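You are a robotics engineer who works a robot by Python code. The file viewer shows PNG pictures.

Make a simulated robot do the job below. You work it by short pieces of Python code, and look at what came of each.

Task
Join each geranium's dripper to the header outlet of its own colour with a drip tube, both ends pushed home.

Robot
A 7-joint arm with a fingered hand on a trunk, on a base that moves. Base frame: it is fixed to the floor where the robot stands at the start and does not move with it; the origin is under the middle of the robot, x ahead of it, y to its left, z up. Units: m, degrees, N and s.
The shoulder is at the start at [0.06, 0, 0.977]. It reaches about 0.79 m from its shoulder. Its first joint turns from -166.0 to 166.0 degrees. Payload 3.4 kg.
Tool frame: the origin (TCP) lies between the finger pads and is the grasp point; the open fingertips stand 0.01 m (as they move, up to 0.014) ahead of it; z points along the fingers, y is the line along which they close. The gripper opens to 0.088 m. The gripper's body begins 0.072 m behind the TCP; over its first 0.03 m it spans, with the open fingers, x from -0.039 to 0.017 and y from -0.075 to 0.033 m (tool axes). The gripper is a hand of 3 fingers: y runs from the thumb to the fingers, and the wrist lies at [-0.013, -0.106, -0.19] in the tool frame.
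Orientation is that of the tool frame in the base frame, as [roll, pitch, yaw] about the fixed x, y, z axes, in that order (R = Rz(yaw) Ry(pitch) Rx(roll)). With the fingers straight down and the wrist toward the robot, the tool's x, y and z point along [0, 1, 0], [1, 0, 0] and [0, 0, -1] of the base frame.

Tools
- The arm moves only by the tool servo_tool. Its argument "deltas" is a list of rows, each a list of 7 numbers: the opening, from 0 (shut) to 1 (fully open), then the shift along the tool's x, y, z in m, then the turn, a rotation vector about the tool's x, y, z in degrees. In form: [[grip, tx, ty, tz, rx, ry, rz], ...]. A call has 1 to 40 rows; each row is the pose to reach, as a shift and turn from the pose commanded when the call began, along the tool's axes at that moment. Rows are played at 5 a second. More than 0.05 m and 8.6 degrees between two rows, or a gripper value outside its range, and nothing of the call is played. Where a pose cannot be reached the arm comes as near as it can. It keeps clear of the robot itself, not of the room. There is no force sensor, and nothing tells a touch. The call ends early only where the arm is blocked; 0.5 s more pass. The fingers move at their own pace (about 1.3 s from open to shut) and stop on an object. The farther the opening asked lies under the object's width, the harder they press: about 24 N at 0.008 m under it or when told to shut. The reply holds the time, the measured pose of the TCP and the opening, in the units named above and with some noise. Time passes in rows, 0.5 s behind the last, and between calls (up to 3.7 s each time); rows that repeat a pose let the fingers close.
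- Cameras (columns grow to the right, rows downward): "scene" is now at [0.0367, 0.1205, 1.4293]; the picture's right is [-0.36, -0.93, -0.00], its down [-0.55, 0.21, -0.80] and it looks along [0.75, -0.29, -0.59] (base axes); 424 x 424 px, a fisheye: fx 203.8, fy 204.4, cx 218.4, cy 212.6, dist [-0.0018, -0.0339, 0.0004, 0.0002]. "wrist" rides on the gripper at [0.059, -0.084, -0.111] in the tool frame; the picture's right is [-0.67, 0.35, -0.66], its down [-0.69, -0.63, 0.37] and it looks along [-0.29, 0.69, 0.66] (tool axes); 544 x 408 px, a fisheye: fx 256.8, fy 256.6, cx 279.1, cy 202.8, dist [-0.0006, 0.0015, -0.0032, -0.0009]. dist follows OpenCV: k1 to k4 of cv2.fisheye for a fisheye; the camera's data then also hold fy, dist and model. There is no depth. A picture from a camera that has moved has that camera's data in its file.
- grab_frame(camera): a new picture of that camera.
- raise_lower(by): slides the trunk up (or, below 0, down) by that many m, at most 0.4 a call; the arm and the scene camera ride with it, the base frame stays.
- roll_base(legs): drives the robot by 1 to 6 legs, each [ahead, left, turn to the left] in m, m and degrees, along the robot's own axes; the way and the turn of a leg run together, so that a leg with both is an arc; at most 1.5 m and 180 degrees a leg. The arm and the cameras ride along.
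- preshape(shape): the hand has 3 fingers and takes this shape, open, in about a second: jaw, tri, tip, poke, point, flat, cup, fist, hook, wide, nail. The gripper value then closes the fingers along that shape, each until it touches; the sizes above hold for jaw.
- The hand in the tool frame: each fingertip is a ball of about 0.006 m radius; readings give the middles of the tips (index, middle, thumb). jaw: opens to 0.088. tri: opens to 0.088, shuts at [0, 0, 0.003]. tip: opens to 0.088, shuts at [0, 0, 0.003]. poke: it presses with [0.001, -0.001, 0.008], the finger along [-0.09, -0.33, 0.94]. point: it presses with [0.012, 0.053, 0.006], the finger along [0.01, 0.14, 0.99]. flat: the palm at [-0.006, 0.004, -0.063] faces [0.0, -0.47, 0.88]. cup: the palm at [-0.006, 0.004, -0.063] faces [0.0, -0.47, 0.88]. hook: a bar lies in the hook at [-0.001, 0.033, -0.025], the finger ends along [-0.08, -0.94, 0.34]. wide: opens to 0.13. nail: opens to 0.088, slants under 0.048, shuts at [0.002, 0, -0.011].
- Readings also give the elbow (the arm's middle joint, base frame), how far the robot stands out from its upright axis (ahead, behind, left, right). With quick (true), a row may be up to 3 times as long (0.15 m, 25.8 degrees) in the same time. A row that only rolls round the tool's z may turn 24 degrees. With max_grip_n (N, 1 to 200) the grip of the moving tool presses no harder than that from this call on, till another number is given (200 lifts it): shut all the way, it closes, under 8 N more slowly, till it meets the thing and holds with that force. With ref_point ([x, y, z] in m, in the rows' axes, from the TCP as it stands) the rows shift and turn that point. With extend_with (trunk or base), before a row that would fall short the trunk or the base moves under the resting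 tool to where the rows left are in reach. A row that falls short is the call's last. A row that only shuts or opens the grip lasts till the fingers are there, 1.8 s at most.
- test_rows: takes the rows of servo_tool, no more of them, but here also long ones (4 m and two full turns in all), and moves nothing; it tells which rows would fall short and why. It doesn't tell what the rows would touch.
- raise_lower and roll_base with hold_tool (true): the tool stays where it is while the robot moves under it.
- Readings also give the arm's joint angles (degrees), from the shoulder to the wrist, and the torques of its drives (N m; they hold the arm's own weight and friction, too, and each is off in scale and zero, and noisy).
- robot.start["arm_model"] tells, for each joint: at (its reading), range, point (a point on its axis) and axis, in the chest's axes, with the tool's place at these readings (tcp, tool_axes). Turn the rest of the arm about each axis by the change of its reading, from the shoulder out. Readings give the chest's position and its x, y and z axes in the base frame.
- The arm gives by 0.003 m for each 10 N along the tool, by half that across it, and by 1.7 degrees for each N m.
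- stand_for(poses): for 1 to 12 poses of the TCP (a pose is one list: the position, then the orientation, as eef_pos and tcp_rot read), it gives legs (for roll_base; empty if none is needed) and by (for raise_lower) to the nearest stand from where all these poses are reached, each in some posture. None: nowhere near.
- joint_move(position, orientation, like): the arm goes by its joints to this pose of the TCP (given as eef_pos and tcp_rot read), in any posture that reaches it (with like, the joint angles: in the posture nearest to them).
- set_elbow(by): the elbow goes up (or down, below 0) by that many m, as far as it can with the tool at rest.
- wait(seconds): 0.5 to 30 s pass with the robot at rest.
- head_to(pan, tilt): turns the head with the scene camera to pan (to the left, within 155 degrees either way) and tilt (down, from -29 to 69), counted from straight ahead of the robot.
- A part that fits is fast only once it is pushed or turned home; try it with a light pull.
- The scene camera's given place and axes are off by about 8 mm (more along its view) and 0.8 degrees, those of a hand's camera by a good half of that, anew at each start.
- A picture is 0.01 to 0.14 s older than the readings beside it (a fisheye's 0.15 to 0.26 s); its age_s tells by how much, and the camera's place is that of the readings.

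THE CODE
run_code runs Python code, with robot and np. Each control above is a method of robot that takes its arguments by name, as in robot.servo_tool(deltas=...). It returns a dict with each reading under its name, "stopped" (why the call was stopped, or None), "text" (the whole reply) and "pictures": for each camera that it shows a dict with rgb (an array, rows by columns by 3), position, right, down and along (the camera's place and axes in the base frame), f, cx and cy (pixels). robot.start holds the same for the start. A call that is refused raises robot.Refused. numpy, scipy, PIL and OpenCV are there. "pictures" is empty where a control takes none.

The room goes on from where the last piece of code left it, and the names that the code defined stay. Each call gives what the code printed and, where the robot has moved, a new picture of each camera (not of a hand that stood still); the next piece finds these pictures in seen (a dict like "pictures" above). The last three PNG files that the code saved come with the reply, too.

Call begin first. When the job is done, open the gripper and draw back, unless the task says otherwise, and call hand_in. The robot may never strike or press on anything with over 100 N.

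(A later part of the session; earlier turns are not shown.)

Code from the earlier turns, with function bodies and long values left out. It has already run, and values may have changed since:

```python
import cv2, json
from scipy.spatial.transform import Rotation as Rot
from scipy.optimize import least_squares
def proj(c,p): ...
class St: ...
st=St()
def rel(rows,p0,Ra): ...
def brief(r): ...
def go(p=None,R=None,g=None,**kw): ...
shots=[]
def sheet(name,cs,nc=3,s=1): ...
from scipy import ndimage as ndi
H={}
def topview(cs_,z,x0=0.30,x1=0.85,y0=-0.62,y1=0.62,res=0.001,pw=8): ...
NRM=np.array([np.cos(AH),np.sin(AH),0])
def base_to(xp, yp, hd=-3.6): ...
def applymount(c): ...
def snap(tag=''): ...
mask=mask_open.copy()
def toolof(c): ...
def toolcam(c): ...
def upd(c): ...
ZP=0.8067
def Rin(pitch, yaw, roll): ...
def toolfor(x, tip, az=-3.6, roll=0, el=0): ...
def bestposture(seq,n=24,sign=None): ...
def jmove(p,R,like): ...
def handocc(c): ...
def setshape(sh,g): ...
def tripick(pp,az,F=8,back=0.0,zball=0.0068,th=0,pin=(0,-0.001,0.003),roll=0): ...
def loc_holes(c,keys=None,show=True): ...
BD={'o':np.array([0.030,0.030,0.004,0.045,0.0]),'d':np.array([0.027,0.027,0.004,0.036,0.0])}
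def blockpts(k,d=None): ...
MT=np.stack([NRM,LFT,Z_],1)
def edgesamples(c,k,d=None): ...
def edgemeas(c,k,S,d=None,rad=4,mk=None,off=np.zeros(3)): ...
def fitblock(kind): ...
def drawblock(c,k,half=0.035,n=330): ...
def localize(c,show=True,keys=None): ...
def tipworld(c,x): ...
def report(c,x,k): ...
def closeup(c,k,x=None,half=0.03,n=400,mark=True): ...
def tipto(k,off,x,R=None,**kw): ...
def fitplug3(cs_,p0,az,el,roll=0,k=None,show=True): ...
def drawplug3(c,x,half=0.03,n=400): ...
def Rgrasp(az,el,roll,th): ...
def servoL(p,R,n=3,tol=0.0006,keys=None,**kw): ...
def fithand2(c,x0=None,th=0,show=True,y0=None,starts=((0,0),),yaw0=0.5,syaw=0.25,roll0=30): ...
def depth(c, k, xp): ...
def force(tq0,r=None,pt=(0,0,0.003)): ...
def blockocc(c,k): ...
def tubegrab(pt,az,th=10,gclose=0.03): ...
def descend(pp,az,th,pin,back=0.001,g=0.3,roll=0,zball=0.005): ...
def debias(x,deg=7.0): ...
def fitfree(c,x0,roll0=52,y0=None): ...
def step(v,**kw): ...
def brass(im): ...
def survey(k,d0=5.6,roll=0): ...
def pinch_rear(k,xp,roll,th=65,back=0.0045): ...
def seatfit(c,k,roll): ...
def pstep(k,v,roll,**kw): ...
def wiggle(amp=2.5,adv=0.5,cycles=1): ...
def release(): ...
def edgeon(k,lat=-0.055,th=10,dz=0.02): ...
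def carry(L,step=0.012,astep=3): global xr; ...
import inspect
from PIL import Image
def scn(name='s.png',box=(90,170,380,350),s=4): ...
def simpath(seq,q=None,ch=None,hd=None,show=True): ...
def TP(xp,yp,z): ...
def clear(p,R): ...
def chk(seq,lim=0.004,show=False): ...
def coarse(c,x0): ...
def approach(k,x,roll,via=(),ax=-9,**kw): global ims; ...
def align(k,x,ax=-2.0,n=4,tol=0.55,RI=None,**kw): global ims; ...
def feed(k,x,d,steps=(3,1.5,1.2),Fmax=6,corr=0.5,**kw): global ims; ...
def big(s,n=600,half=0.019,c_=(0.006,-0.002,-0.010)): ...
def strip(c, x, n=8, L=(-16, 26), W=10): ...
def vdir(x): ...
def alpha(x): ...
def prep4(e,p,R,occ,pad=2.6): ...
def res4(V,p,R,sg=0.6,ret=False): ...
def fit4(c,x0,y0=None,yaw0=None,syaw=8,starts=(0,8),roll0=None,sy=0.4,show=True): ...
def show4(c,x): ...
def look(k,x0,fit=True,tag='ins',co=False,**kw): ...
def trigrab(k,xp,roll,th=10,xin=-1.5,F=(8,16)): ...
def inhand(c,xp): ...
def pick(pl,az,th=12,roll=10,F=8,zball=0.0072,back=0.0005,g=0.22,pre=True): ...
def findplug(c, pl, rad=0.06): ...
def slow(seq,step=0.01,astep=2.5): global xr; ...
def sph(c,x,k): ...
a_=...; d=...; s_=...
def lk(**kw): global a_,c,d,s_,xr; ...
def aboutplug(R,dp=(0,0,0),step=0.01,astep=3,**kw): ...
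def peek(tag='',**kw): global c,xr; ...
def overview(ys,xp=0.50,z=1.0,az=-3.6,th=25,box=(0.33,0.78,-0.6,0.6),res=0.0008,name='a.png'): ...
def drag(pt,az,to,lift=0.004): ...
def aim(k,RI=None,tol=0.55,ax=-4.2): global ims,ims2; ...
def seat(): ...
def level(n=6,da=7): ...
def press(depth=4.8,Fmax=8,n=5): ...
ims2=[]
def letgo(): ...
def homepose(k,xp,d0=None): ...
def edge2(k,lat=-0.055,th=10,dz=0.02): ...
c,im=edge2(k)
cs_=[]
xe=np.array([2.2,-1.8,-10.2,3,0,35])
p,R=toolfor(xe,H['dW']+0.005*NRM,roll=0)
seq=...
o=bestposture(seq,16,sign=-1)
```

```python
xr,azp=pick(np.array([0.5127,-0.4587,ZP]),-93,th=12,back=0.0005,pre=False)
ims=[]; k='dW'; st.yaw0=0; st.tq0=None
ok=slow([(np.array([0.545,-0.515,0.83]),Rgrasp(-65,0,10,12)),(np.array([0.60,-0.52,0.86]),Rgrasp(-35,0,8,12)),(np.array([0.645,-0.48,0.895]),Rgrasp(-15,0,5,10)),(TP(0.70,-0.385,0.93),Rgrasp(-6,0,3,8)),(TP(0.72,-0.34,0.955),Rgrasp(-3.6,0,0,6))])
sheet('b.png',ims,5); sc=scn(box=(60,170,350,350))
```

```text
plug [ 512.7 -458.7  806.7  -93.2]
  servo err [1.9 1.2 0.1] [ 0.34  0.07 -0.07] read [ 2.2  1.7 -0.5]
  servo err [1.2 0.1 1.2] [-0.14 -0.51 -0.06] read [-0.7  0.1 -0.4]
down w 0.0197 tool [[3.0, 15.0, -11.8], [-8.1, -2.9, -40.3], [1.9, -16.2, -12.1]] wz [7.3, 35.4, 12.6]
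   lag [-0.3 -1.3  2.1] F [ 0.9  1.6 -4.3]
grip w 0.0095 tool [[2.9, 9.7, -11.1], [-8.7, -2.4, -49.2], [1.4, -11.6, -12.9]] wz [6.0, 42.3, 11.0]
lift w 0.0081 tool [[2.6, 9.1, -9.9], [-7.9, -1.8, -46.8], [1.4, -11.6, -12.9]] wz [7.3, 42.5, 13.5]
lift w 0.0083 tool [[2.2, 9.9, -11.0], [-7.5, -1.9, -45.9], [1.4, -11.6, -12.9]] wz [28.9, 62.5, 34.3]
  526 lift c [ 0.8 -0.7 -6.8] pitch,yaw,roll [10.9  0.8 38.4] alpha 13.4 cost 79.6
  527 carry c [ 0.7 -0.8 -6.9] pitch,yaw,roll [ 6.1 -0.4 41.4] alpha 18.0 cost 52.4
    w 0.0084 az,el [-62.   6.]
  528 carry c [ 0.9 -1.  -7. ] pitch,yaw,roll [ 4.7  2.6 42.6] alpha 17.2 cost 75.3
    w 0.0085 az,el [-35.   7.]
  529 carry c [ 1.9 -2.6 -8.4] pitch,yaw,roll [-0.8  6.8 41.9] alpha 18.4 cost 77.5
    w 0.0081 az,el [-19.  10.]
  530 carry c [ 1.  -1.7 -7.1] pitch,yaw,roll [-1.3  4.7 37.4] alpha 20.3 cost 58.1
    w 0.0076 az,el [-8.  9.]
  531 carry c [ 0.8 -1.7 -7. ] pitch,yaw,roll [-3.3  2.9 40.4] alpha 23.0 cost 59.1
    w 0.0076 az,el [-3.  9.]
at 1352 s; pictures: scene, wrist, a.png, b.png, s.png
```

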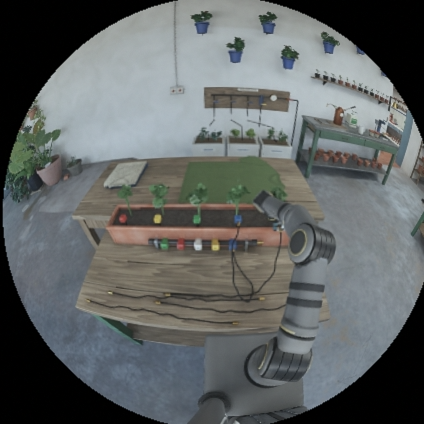

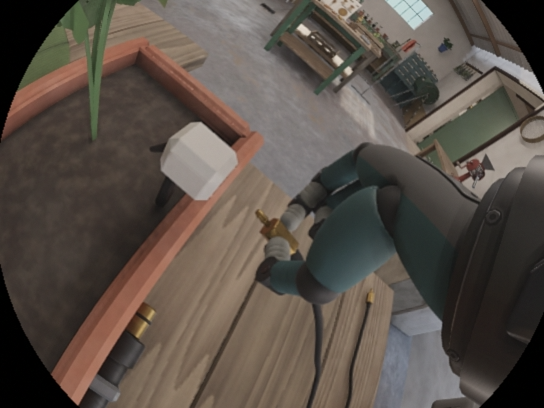

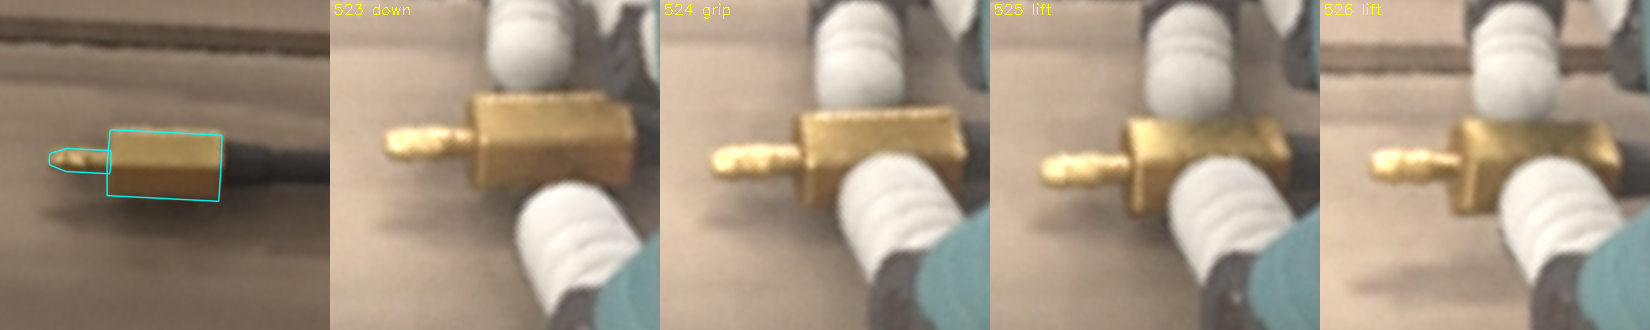

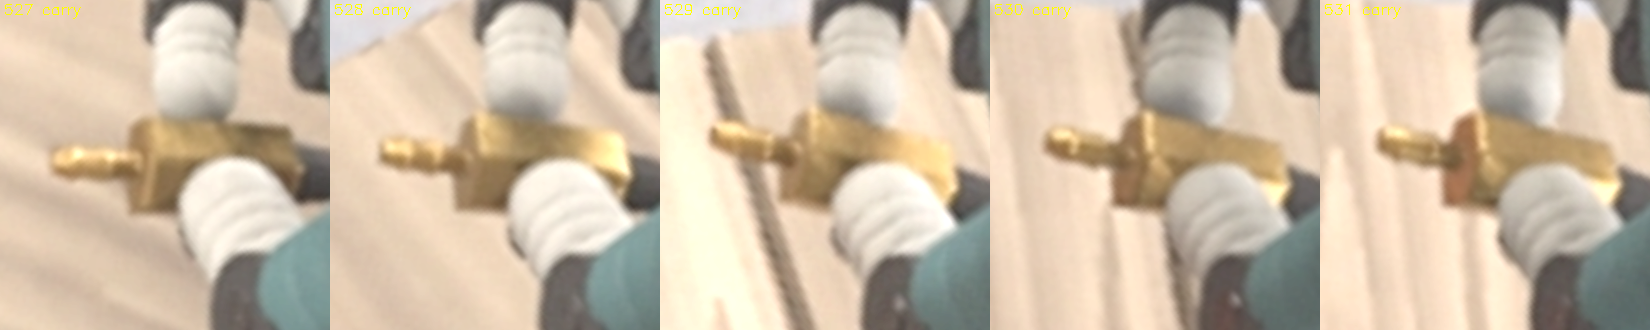

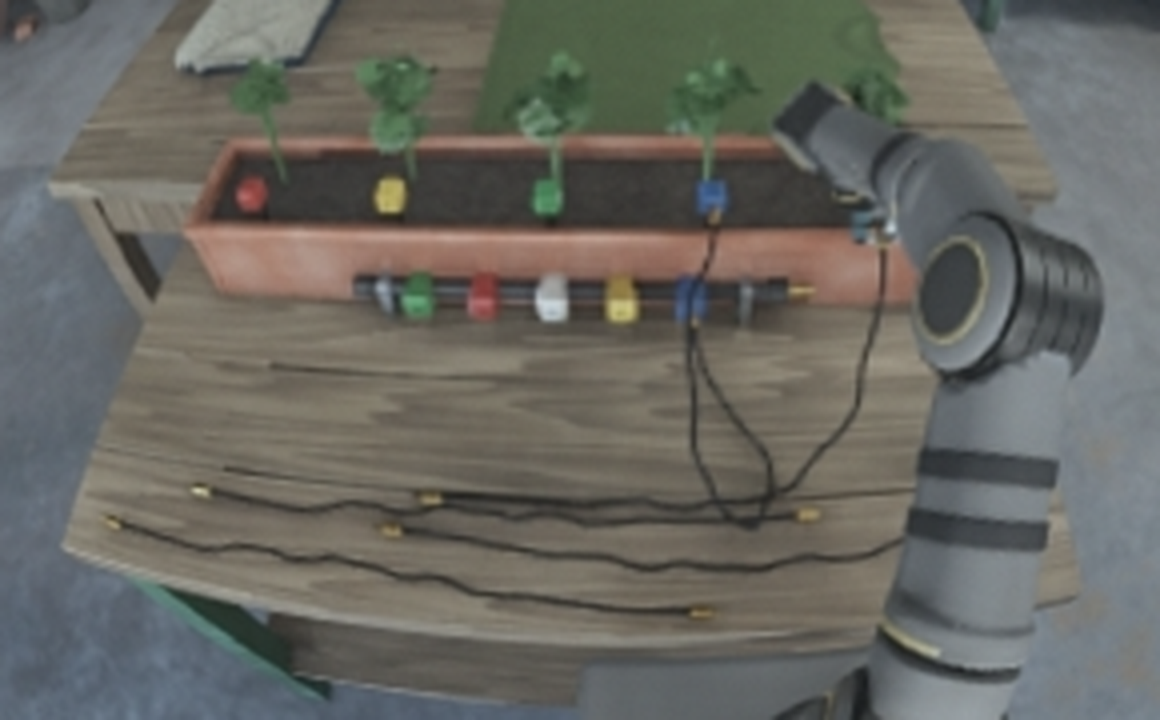

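```python
def lk(**kw):
    global c,xr,d,s_,a_
    kw.setdefault('syaw',6); kw['roll0']=st.roll0
    c,xr,d=look(k,xr,**kw); s_,a_=sph(c,xr,k); print('   sphere',s_.round(1)); ims.append(closeup(c,k,n=300)); ims2.append(show4(c,xr))
def rollscan(c,x):
    e=toolcam(c); V=c['V4']; out=[]
    for r_ in range(0,60,10):
        s=least_squares(lambda y:res4(V,np.array([y[0],x[1],y[1]])/1e3,Rin(y[2],y[3],r_),0.7),[x[0],x[2],x[3],x[4]],max_nfev=5,x_scale=[1,1,4,4]); out.append(s.cost)
    print('rollscan',np.round(out,1)); i=int(np.argmin(out)); a,b,c_=out[(i-1)%6],out[i],out[(i+1)%6]
    r_=10*(i+0.5*(a-c_)/(a-2*b+c_)); return r_+60*np.round((x[5]-r_)/60)
c=shots[-1]; st.roll0=rollscan(c,xr); print(st.roll0); xr[5]=st.roll0
ims=[];ims2=[]
ok=aim(k,Rgrasp(-2,0,0,3)) and seat(); print(ok)
sheet('a.png',ims,4); sheet('b.png',ims2[-2:],2)
```

```text
rollscan [46.8 56.5 62.4 61.2 56.9 56.8]
60.06798627993976
  532 ins c [ 0.5 -1.2 -6. ] pitch,yaw,roll [-3.7  3.8 57.5] alpha 22.7 cost 44.0
 tip-hole (ax,left,up) [-25.2  -3.6  -3.3] plug az,el [-2.4  6.7]
   w 0.0076 tips [[3.2, 9.2, -11.4], [2.0, -11.5, -11.8]] F [-0.2  0.1 -0.3]
   sphere [-27.1  -3.5  -3.6]
  533 ins c [ 0.6 -1.1 -6.7] pitch,yaw,roll [-12.5   2.6  67.4] alpha 29.8 cost 50.8
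 tip-hole (ax,left,up) [-9.4  0.4  3.8] plug az,el [-1.2 15.5]
   w 0.0068 tips [[2.7, 9.5, -9.8], [2.4, -12.1, -11.9]] F [-0.1  0.   0.4]
   sphere [-11.3   0.5   3.2]
  534 ins c [ 1.4 -2.2 -7.4] pitch,yaw,roll [-14.3   3.3  60.9] alpha 30.5 cost 55.5
 tip-hole (ax,left,up) [-2.4  0.1  1.8] plug az,el [-2.1 17.4]
   w 0.0073 tips [[3.3, 8.0, -9.5], [3.0, -13.0, -10.6]] F [ 0.  -0.1  1. ]
   sphere [-4.3  0.2  1.2]
  535 ins c [ 1.4 -2.1 -7.4] pitch,yaw,roll [-14.4   2.5  59.9] alpha 31.1 cost 60.6
 tip-hole (ax,left,up) [-2.3  0.8  1.3] plug az,el [-1.2 17.5]
   w 0.0074 tips [[3.3, 8.0, -9.5], [3.0, -13.0, -10.6]] F [-0.1  0.1  0.6]
   sphere [-4.2  0.8  0.7]
  536 ins c [ 1.4 -2.1 -7.3] pitch,yaw,roll [-14.2   3.   60.1] alpha 30.6 cost 57.5
 tip-hole (ax,left,up) [-2.1 -0.1  0.6] plug az,el [-1.7 17.2]
   w 0.0074 tips [[3.3, 8.0, -9.5], [3.0, -13.0, -10.6]] F [0.1 0.  0.9]
   sphere [-4.  0. -0.]
  537 ins c [ 1.2 -2.1 -7.3] pitch,yaw,roll [-13.9   4.5  61.2] alpha 29.4 cost 57.6
 tip-hole (ax,left,up) [-0.6 -0.2 -0.1] plug az,el [-3.1 17. ]
   w 0.0074 tips [[3.3, 8.0, -9.5], [3.0, -13.0, -10.6]] F [0.7 0.2 0.5]
   sphere [-2.5 -0.1 -0.7]
  538 ins c [-0.9 -1.9 -6.8] pitch,yaw,roll [-19.5  -0.7  58.3] alpha 37.6 cost 73.2
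 tip-hole (ax,left,up) [-4.6  1.8  1.7] plug az,el [ 2.2 22.5]
   w 0.0078 tips [[3.0, 9.2, -11.2], [1.4, -13.4, -10.6]] F [1.3 0.2 0.2]
   sphere [-6.5  1.7  0.9]
False
at 1363 s; pictures: scene, wrist, a.png, b.png
```

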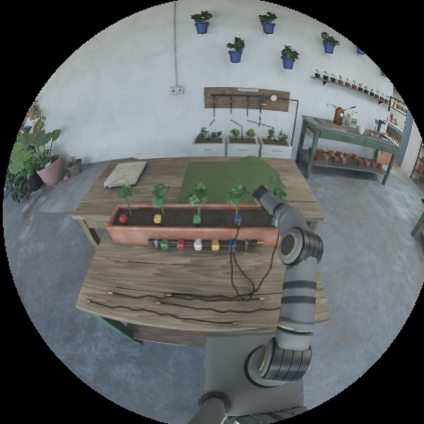

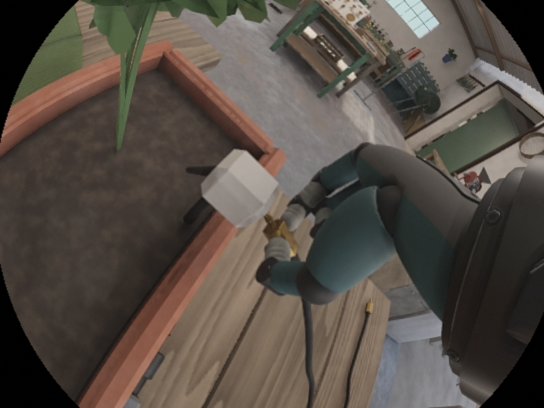

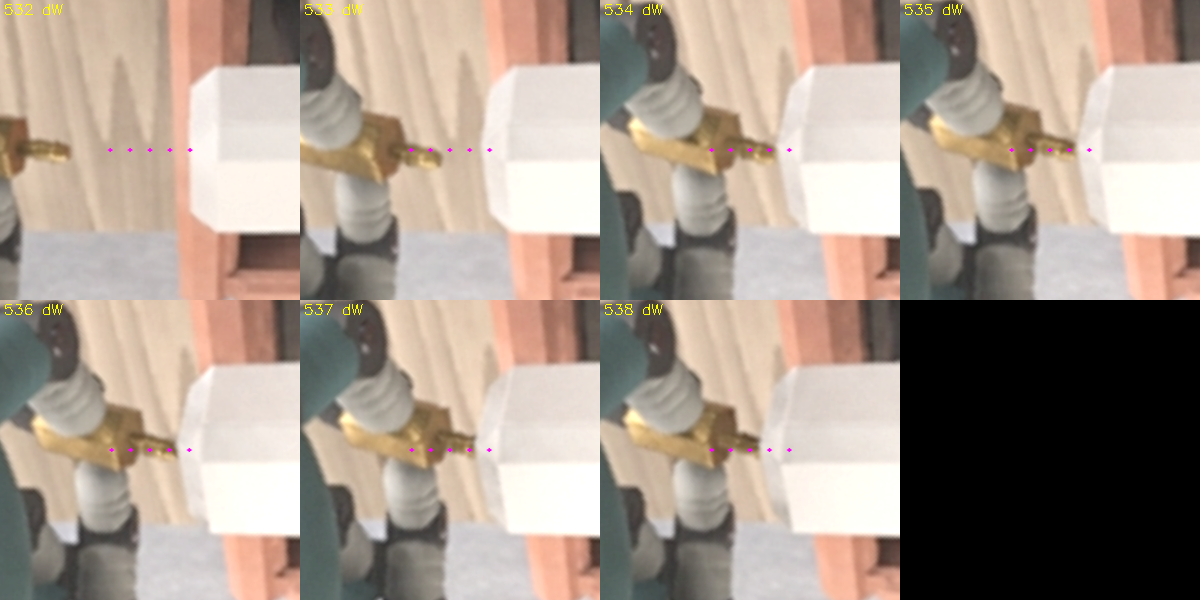

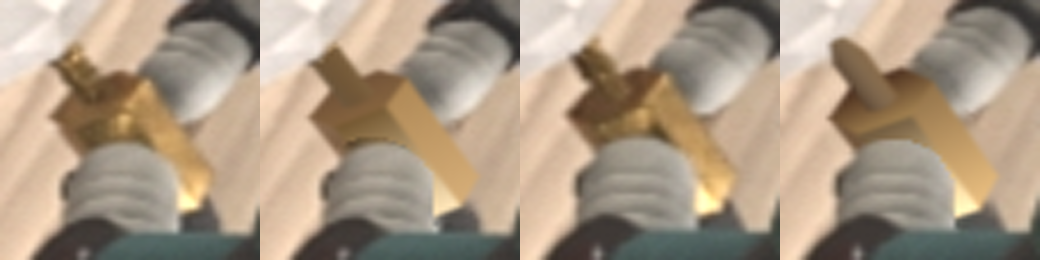

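```python
step([-4,0,0]); S_={s['id']:s for s in shots}
for i in range(531,539):
    s=S_[i]; p,R=toolof(s); print(i,'true-read mm',((p-s['tp'])@MT*1e3).round(1),'true-cmd',((p-s['cp'])@MT*1e3).round(1),'rot',np.degrees(Rot.from_matrix(R@s['cR'].T).as_rotvec()).round(2))
sheet('a.png',[drawblock(S_[i],'dW',0.035,420) for i in (532,534,536,537,538)],3)
for kk in H: print(kk,(H[kk]@MT*1e3).round(1))
```

```text
531 true-read mm [-1.1 -0.3  1.2] true-cmd [1.3 1.9 5.4] rot [-0.01 -0.02 -0.09]
532 true-read mm [ 0.7 -1.5 -3. ] true-cmd [ 1.2 -2.1  3.1] rot [-0.01 -0.01 -0.15]
533 true-read mm [-0.1 -2.  -3.5] true-cmd [ 0.4 -1.9  2.7] rot [ 0.04 -0.05 -0.12]
534 true-read mm [ 0.4 -2.  -2.5] true-cmd [-0.2 -2.5  2.9] rot [ 0.   -0.08 -0.19]
535 true-read mm [-0.8 -1.3 -2.8] true-cmd [-0.2 -2.   3.3] rot [ 0.01 -0.07 -0.18]
536 true-read mm [ 0.2 -2.2 -3. ] true-cmd [-0.1 -2.1  3.3] rot [ 0.02 -0.04 -0.15]
537 true-read mm [-0.1 -1.4 -3.3] true-cmd [-0.4 -1.7  2.8] rot [ 0.09 -0.16 -0.03]
538 true-read mm [-2.9 -2.3 -2.1] true-cmd [-3.9 -1.3  3.1] rot [-0.03 -0.07 -0.19]
oG [715.9 181.6 850.4]
oR [716.2 101.6 850.2]
oW [716.4  21.6 850.1]
oY [716.6 -58.3 850. ]
oB [ 716.7 -138.4  850. ]
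dR [766.4 381.2 970.2]
dY [765.9 201.5 970. ]
dG [766.   21.7 970. ]
dB [ 766.4 -158.2  970. ]
dW [ 766.8 -338.3  970. ]
at 1363 s; pictures: scene, wrist, a.png
```

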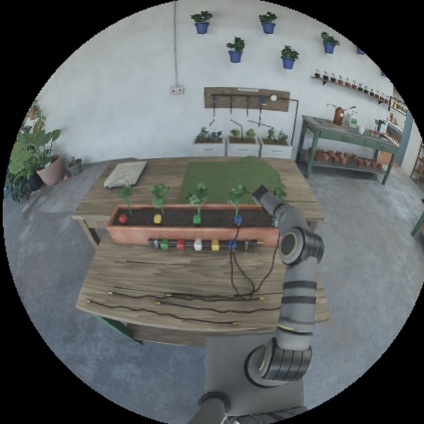

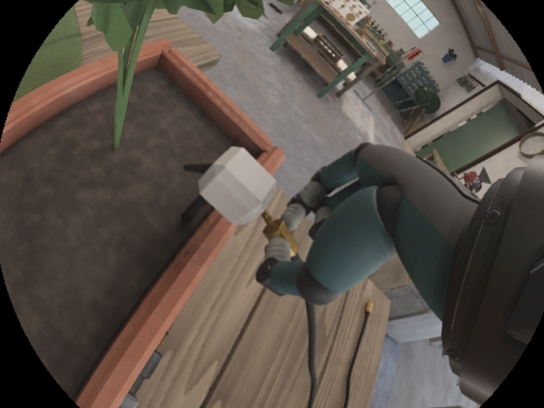

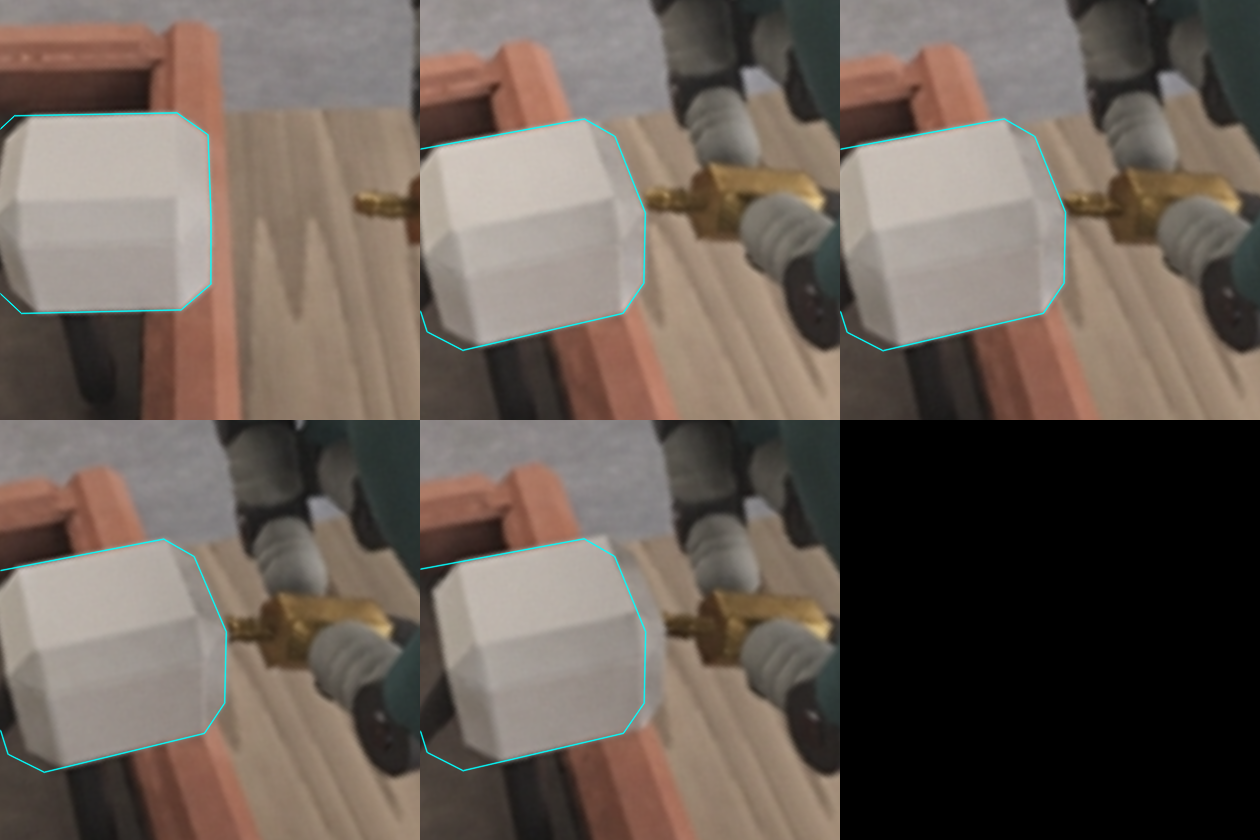

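```python
def edgemeas(c,k,S,d=None,rad=4,mk=None,off=np.zeros(3)):
    mk=mask if mk is None else mk
    W=H[k]+blockpts(k,d)@MT.T-off; cen=proj(c,W.mean(0)); out=[]
    img=c['rgb'].astype(np.float32)
    for i,j,t in S:
        q=W[i]*(1-t)+W[j]*t; uv=proj(c,q); tg=proj(c,q+(W[j]-W[i])*0.01)-uv; tg/=np.linalg.norm(tg); n=np.array([tg[1],-tg[0]])
        if n@(uv-cen)<0: n=-n
        if not(8<uv[0]<536 and 8<uv[1]<400) or mk[int(uv[1]),int(uv[0])]==0: continue
        if k[0]=='d' and (q+off-H[k])@NRM>0.024: continue
        ss=np.arange(-rad-1,rad+1.01,0.25); pts=uv+ss[:,None,None]*n+np.array([-1,0,1])[None,:,None]*tg
        pr=cv2.remap(img,pts[...,0].astype(np.float32),pts[...,1].astype(np.float32),cv2.INTER_CUBIC).mean(1)
        if k[1]=='W': pr=(np.maximum(pr,0)/170)**WG*170/WG*1.3
        lum=pr.mean(1,keepdims=True); ft=np.c_[(pr-lum)*(3.0 if k[1]=='W' else 2.0),lum*(0.6 if k[1]=='W' else 0.45)]
        g=np.linalg.norm(ndi.gaussian_filter1d(ft,2.5,axis=0,order=1),axis=1)*4; g[:4]=0; g[-4:]=0
        m_=g.argmax()
        if g[m_]<4 or m_<5 or m_>len(ss)-6: continue
        dd=0.5*(g[m_-1]-g[m_+1])/(g[m_-1]-2*g[m_]+g[m_+1])
        out.append((i,j,t,uv+n*(ss[m_]+dd*0.25),n))
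    return out
def reloc(s,keys=None,show=False):
    c=dict(s); applymount(c); st.corr=np.zeros(3); localize(c,show,keys); return c
print('raw' in S_[536])
for WG in (1.0,2.2):
    print('gamma',WG)
    E=[]
    for i in range(532,539):
        c_=reloc(S_[i]); p,R=toolof(c_); E.append((p-c_['tp'])@MT*1e3)
    print(np.round(E,1).tolist())
# other blocks alone, as a control
for kk,ids in (('dB',range(475,482)),('oG',range(354,359)),('oW',range(354,359))):
    E=[]
    for i in ids:
        c_=reloc(S_[i],[kk]); p,R=toolof(c_); E.append((p-c_['tp'])@MT*1e3)
    print(kk,np.mean(E,0).round(1),np.std(E,0).round(1))
E=[(toolof(S_[i])[0]-S_[i]['tp'])@MT*1e3 for i in range(475,482)]; print('dB as used',np.mean(E,0).round(1))
```

```text
True
gamma 1.0
[[0.7, -1.5, -3.0], [-0.1, -2.0, -3.5], [0.5, -1.9, -2.4], [-0.7, -1.2, -2.7], [0.3, -2.1, -3.0], [2.3, -1.4, -3.3], [-0.0, -2.3, -2.1]]
gamma 2.2
[[0.4, -0.5, -1.8], [0.1, -0.7, -2.0], [0.7, -0.6, -0.9], [-0.5, 0.1, -1.3], [0.5, -0.9, -1.6], [2.9, -0.2, -2.0], [0.6, -1.2, -0.8]]
dB [-0.2 -1.7 -1.9] [0.5 0.4 0.3]
oG [0.3 0.2 0.5] [0.6 0.5 0.3]
oW [ 0.3 -0.2 -0.2] [0.6 0.5 0.3]
dB as used [ 0.2 -0.6 -0.7]
at 1363 s; pictures: none, as the robot has not moved
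```

```python
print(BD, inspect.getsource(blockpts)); BD0={a:b.copy() for a,b in BD.items()}
BD['d']=BD['d']+[0.00017,0.00017,0,0,0]
for kk,ids in (('dB',range(475,482)),('dW',range(532,539))):
    E=[]
    for i in ids:
        c_=reloc(S_[i],[kk]); p,R=toolof(c_); E.append((p-c_['tp'])@MT*1e3)
    print(kk,np.median(E,0).round(1),np.std(E,0).round(1))
E=[(toolof(reloc(S_[i]))[0]-S_[i]['tp'])@MT*1e3 for i in range(475,482)]; print('dB all',np.mean(E,0).round(1))
```

```text
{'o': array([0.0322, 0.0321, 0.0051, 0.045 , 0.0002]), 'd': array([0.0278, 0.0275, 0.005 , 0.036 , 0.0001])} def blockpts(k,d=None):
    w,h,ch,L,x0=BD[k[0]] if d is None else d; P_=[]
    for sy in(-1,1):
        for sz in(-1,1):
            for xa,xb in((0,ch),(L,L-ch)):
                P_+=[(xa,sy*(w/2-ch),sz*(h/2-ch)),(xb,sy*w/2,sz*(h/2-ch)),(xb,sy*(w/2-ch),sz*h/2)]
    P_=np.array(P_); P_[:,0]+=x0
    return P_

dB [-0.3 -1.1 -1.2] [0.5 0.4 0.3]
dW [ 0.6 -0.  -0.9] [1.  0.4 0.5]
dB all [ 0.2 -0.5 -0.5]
at 1363 s; pictures: none, as the robot has not moved
```

```python
BD['d']=BD0['d']+[0.0003,0.0003,0,0,0]; st.corr=np.array([0.3,0.3,-0.3])
ims=[];ims2=[]
ok=aim(k) and seat(); print(ok)
sheet('a.png',ims,4); sheet('b.png',ims2[-2:],2)
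```

```text
539 ins c [-0.3 -1.9 -6.8] pitch,yaw,roll [-11.9   5.2  61.1] alpha 27.9 cost 48.2
 tip-hole (ax,left,up) [-3.   2.1  1.6] plug az,el [-4.  14.9]
   w 0.008 tips [[3.0, 9.2, -11.2], [1.4, -13.4, -10.6]] F [ 0.6 -0.6 -0.6]
   sphere [-4.9  2.2  1.1]
  540 ins c [-0.3 -1.7 -6.5] pitch,yaw,roll [-12.2   7.   61.6] alpha 26.8 cost 48.6
 tip-hole (ax,left,up) [-2.6 -0.8 -0.4] plug az,el [-5.8 15.1]
   w 0.008 tips [[3.0, 9.2, -11.2], [1.4, -13.4, -10.6]] F [ 0.5 -0.6 -0.1]
   sphere [-4.6 -0.6 -0.9]
  541 ins c [ 0.  -1.6 -6.7] pitch,yaw,roll [-17.1   8.4  64.6] alpha 28.8 cost 55.8
 tip-hole (ax,left,up) [-2.5 -0.7  2.2] plug az,el [-7.5 20. ]
   w 0.0083 tips [[3.0, 9.2, -11.2], [1.4, -13.4, -10.6]] F [ 0.5 -0.6 -0. ]
   sphere [-4.4 -0.4  1.5]
  542 ins c [-0.1 -1.4 -6.4] pitch,yaw,roll [-17.6   8.2  65.3] alpha 29.2 cost 40.7
 tip-hole (ax,left,up) [-2.9 -2.   0.1] plug az,el [-7.3 20.4]
   w 0.0085 tips [[3.0, 9.2, -11.2], [2.1, -12.3, -10.6]] F [ 0.6 -0.6 -0.2]
   sphere [-4.7 -1.7 -0.6]
  543 ins c [-5.6 -1.5  3.9] pitch,yaw,roll [-46.5   0.8  57.9] alpha 52.4 cost 1.9
 tip-hole (ax,left,up) [-12.9   2.3  -1.7] plug az,el [ 0.2 49.6]
   w 0.0003 tips [[4.9, 2.2, -10.4], [1.3, -5.2, -11.9]] F [ 0.4 -0.6 -0.7]
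   sphere [-14.2   2.3  -3.3]
  544 ins c [-19.1  -1.5 -16.6] pitch,yaw,roll [-119.8   -0.2   65.2] alpha 17.0 cost 3.1
 tip-hole (ax,left,up) [-44.1  -1.   22.6] plug az,el [-179.    57.3]
   w 0.0003 tips [[4.9, 2.2, -10.4], [1.3, -5.2, -11.9]] F [ 0.3 -0.5  0.1]
   sphere [-43.   -1.   20.9]
False
at 1374 s; pictures: scene, wrist, a.png, b.png
```

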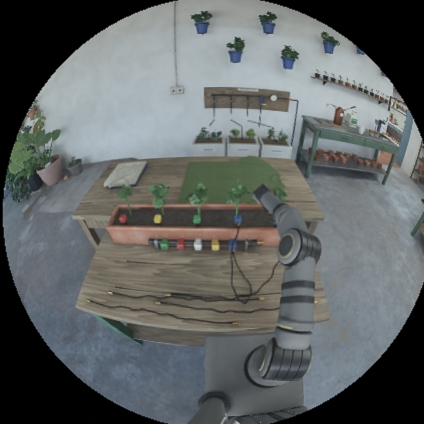

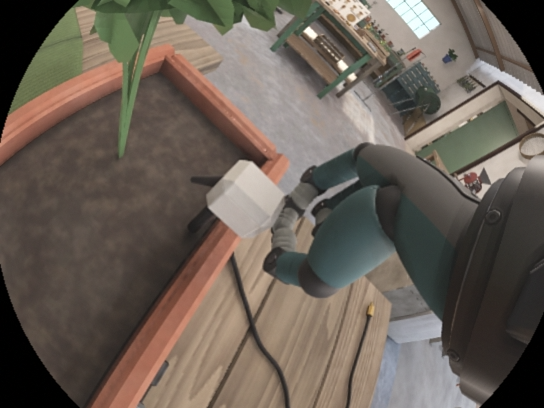

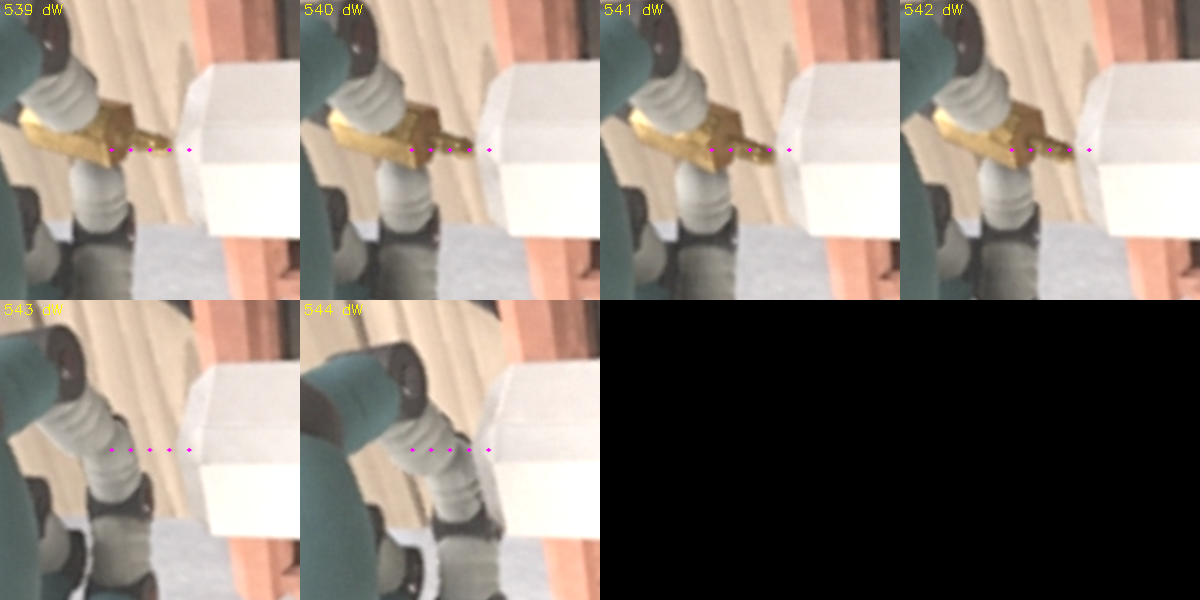

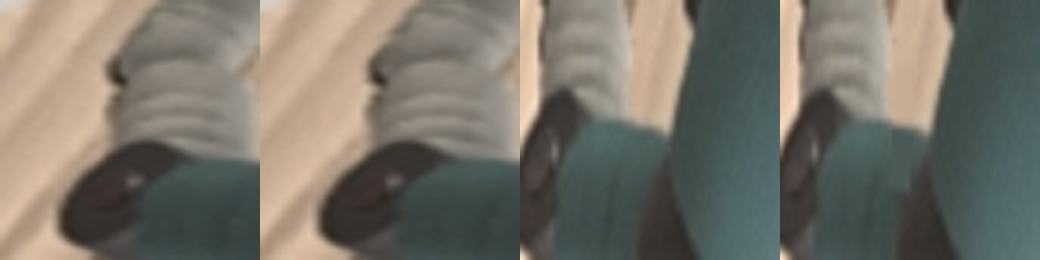

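```python
def lk(**kw):
    global c,xr,d,s_,a_
    kw.setdefault('syaw',6); kw['roll0']=st.roll0
    c=snap('ins'); localize(c,False); upd(c); c['occ']=blockocc(c,k); ims.append(closeup(c,k,n=300))
    assert c['tips'][0,1]-c['tips'][2,1]>0.0135,'grip empty'
    x0=coarse(c,xr) if kw.pop('co',False) else xr
    xr=fit4(c,x0,yaw0=st.yaw0,starts=(0,),**kw); d=report(c,xr,k); c['F']=force(st.tq0)[0]
    s_,a_=sph(c,xr,k); print('   sphere',s_.round(1),'w',c['w'],'F',c['F'].round(1)); ims2.append(show4(c,xr))
step([-25,0,10]); go(g=0.25,max_grip_n=200,quiet=True)
go(TP(0.62,-0.38,0.92),Rgrasp(-3.6,0,10,12),quiet=True); c1=snap('ov')
Image.fromarray(topview([c1],ZP-0.003,0.45,0.80,-0.6,-0.2,0.0005)).save('a.png'); sc=scn(box=(60,170,350,350))
```

```text
at 1378 s; pictures: scene, wrist, a.png, s.png
```

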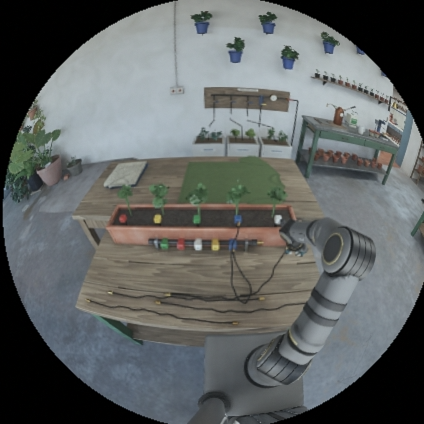

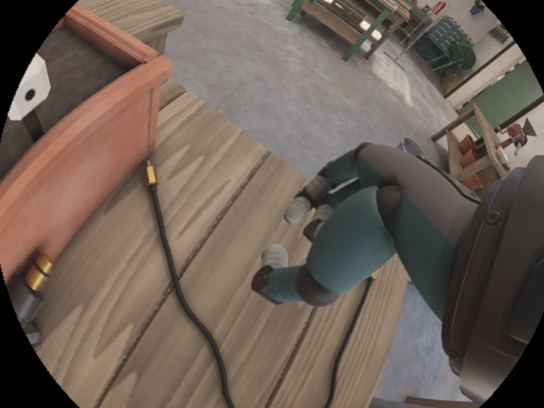

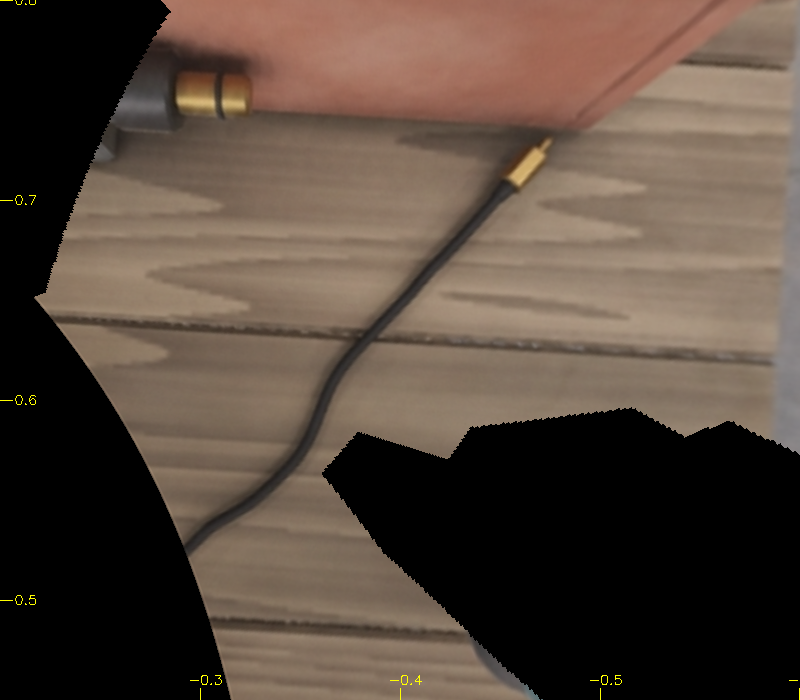

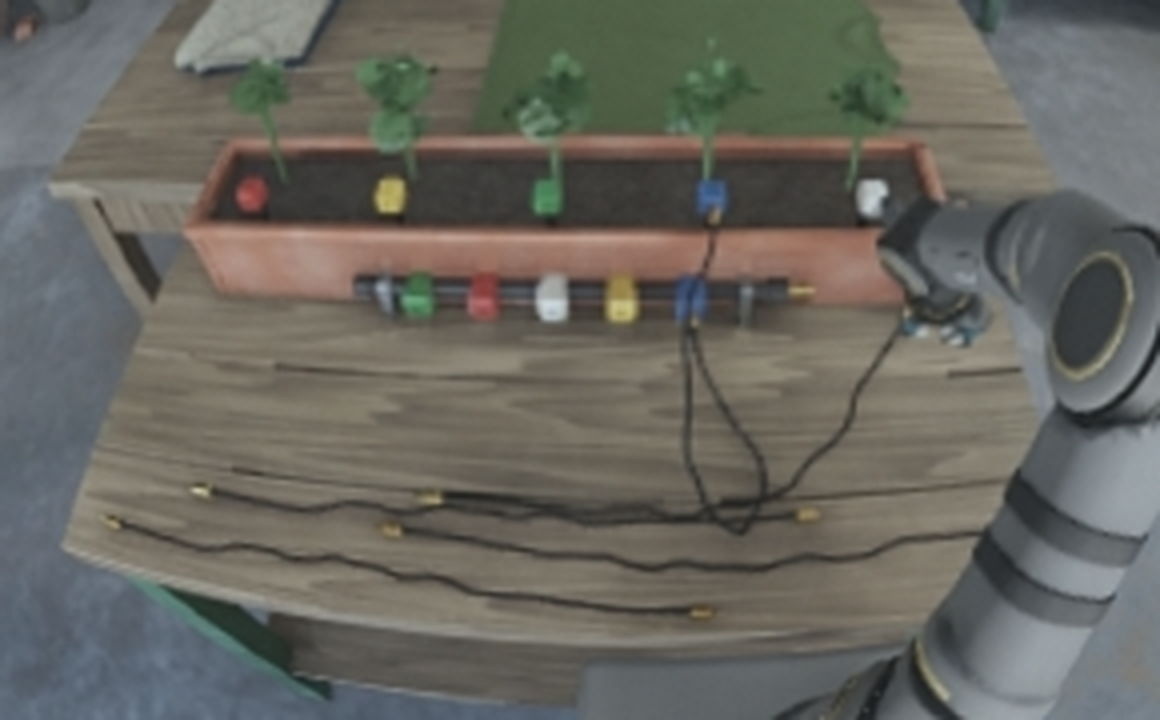

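```python
b,s=drag([0.612,-0.369],-33,[(0.56,-0.385,-15,0.004),(0.515,-0.405,0,0.004),(0.50,-0.41,5,0.004)])
go(TP(0.56,-0.36,0.90),Rgrasp(-3.6,0,10,8),quiet=True); c1=snap('ov')
Image.fromarray(topview([c1],ZP-0.003,0.40,0.78,-0.6,-0.2,0.0005)).save('a.png'); sc=scn(box=(60,170,350,350))
pl,az=findplug(c1,[0.64,-0.42],0.07); print(clear(pl-[0,0,0.012],Rgrasp(az,0,10,12)))
```

```text
servo err [-1.2 -1.8  0.2] [-0.02  0.05  0.13] read [ 0.2 -0.9 -0.7]
  servo err [ 0.5  0.7 -0.3] [-0.01  0.02 -0.3 ] read [ 1.8  0.7 -0.9]
down w 0.0199 tool [[1.9, 15.9, -9.9], [-6.2, -4.2, -40.1], [1.6, -16.6, -11.2]] wz [6.4, 34.7, 7.5]
   lag [-1.1 -1.   1.8] F [-0.5 -0.2 -1.3]
grip w 0.0 tool [[2.5, 4.2, -10.5], [-7.2, -2.9, -43.2], [2.6, -10.1, -10.7]] wz [7.3, 37.8, 7.4]
lift w 0.0 tool [[3.8, 4.1, -10.1], [-6.9, -1.6, -44.5], [2.6, -10.1, -10.7]] wz [14.0, 46.0, 14.4]
drag w 0.0 tool [[4.1, 3.8, -9.5], [-6.9, -1.6, -44.5], [3.0, -10.6, -10.8]] wz [21.8, 54.3, 22.9]
[([0.616, -0.463], -79, 373)]
(np.float64(0.015104929716969862), 'wrist/dW')
at 1397 s; pictures: scene, wrist, a.png, s.png
```

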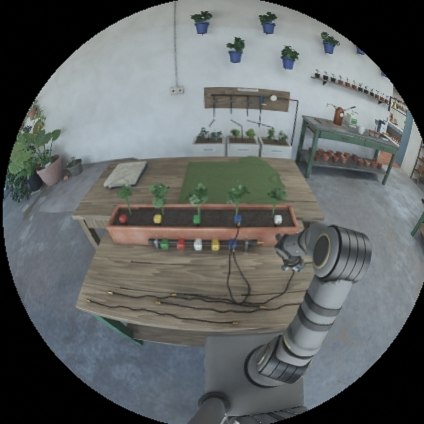

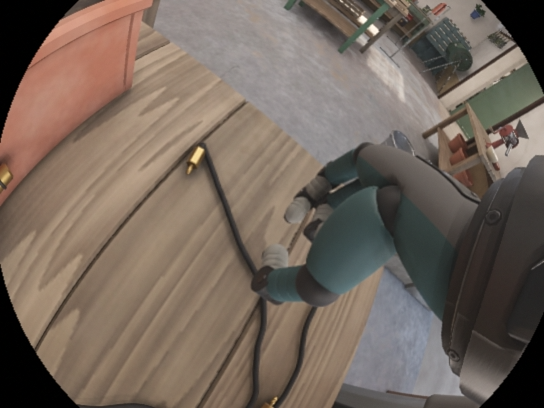

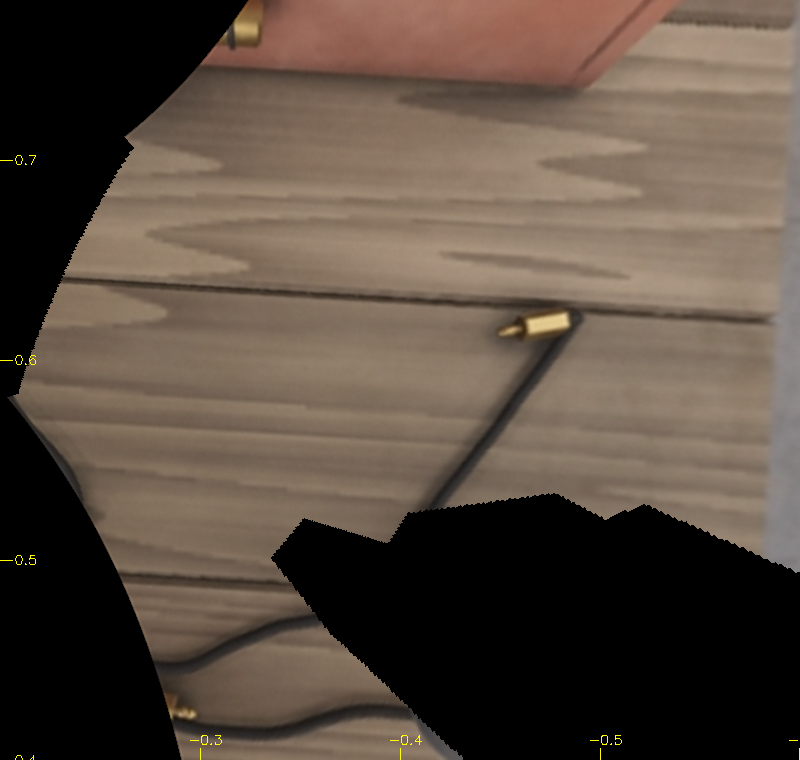

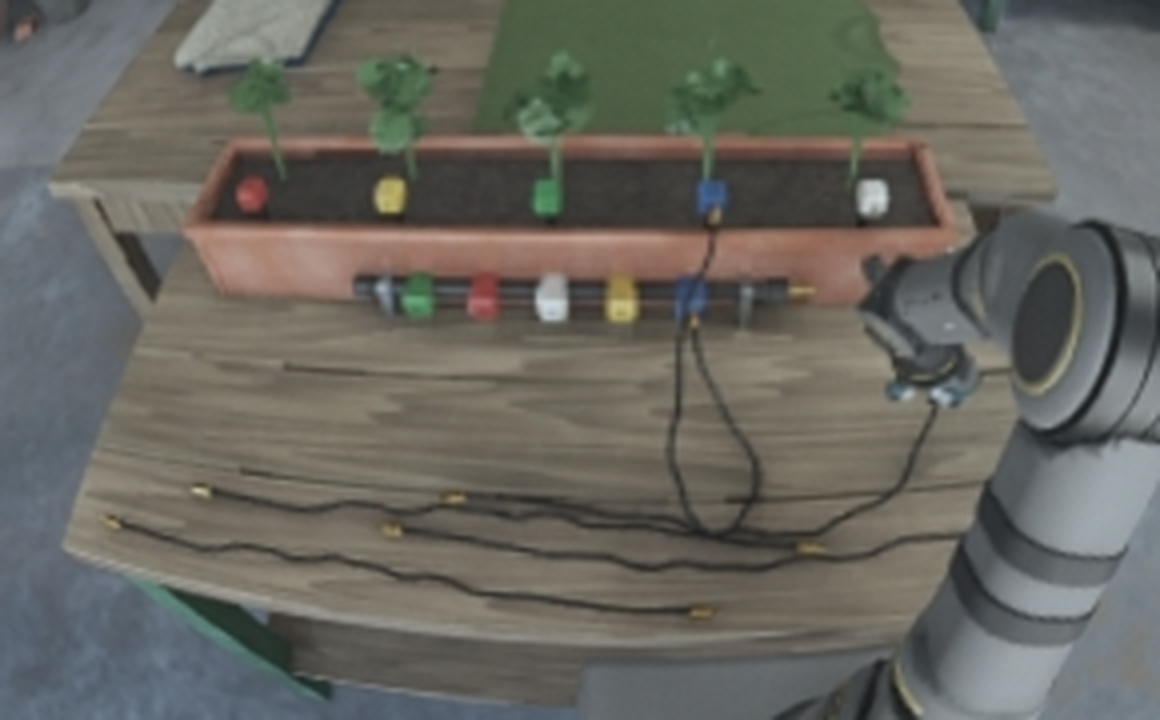

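```python
b,s=drag([0.577,-0.455],-37,[(0.56,-0.452,-37,0.0),(0.545,-0.446,-39,0.0),(0.535,-0.44,-42,0.0)])
go(TP(0.52,-0.37,0.89),Rgrasp(-20,0,10,8),quiet=True); c1=snap('ov')
Image.fromarray(topview([c1],ZP-0.003,0.40,0.78,-0.6,-0.2,0.0005)).save('a.png')
pl,az=findplug(c1,[0.59,-0.48],0.07); print(clear(pl-[0,0,0.012],Rgrasp(az,0,10,12)))
```

```text
servo err [-0.7 -0.4 -1.8] [ 0.1  -0.02  0.12] read [-0.6 -0.9 -0.5]
  servo err [-1.5  0.3  1. ] [ 0.08  0.02 -0.02] read [0.2 2.2 0.4]
down w 0.0196 tool [[2.0, 15.4, -10.2], [-7.5, -2.7, -39.3], [2.3, -16.1, -11.3]] wz [5.8, 32.7, 6.8]
   lag [ 1.5 -0.7  0.8] F [ 0.1  0.2 -1.1]
grip w 0.0002 tool [[3.2, 5.3, -8.9], [-6.6, -3.4, -41.9], [2.6, -9.8, -11.2]] wz [4.9, 35.6, 7.0]
lift w 0.0002 tool [[3.2, 5.3, -8.9], [-7.3, -2.4, -45.5], [2.6, -9.8, -11.2]] wz [13.4, 47.5, 15.4]
drag w 0.0002 tool [[3.2, 5.3, -8.9], [-7.3, -2.4, -45.5], [2.6, -9.8, -11.2]] wz [16.6, 50.7, 18.7]
[([0.597, -0.474], -77, 371)]
(np.float64(0.03729225901711283), 'wrist/dW')
at 1414 s; pictures: scene, wrist, a.png
```

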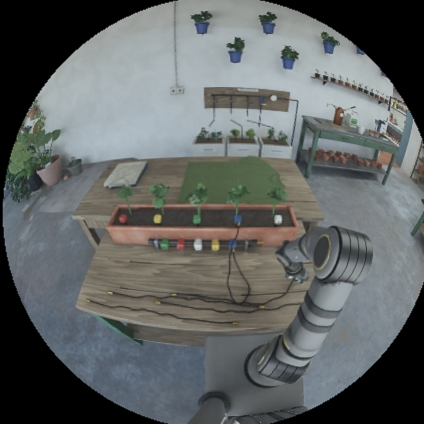

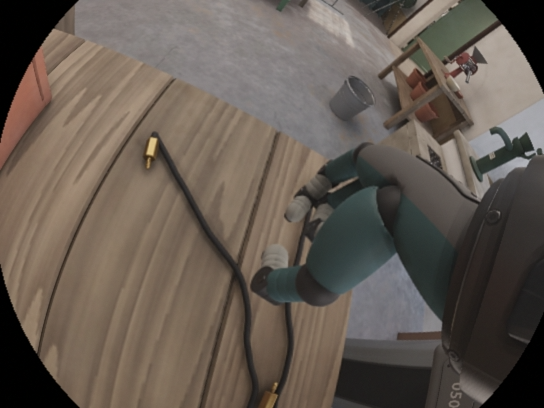

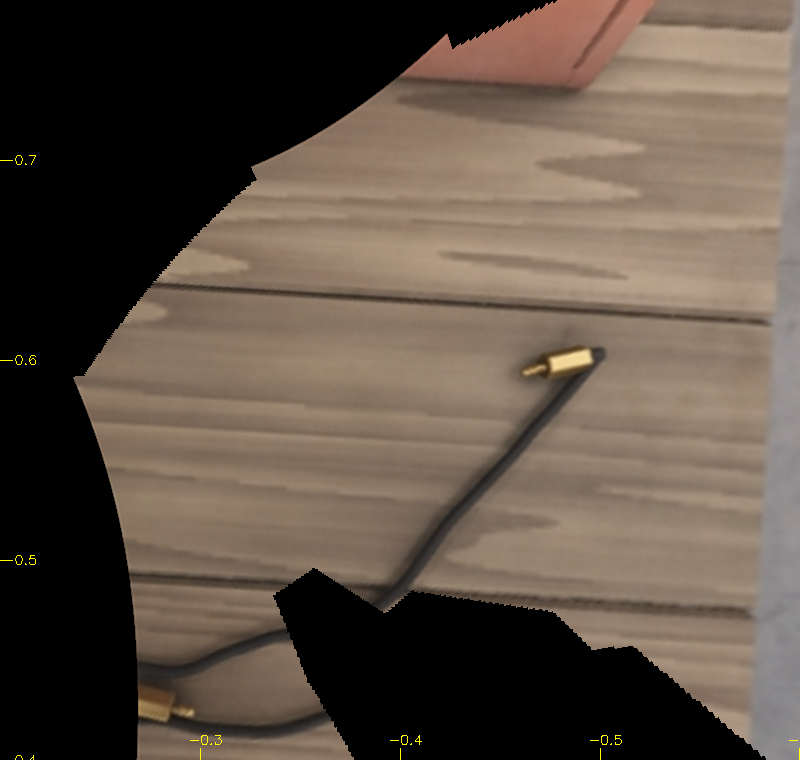

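```python
sheet('b.png',[b,s],2)
cs_=[c1]
go(TP(0.55,-0.32,0.99),Rgrasp(0,0,10,8),quiet=True)
for p,R in ((TP(0.55,-0.20,1.02),Rgrasp(30,0,10,8)),(TP(0.54,0.0,0.98),Rgrasp(50,0,10,8)),(TP(0.53,0.05,0.91),Rgrasp(60,0,10,8))):
    rr=robot.test_rows(deltas=rel([(p,R,1.0)],st.p,st.R))
    if 'every row' not in rr['text']: print('skip',rr['text'][:200]); continue
    go(p,R,quiet=True); cs_.append(snap('ov'))
Image.fromarray(topview(cs_,ZP-0.003,0.35,0.70,-0.55,0.3,0.0005)).save('a.png'); brief(st.last)
```

```text
t 1421.3 pos [0.5339 0.0173 0.9142] rpy [-169.8, -7.7, 58.7] w 0.0231 err mm [1.8 0.7 4.2] deg [-0.1  0.2  0.1] q [-10.3, 35.7, 40.5, 111.2, 109.2, -48.1, -53.7] stop None
at 1421 s; pictures: scene, wrist, b.png, a.png
```

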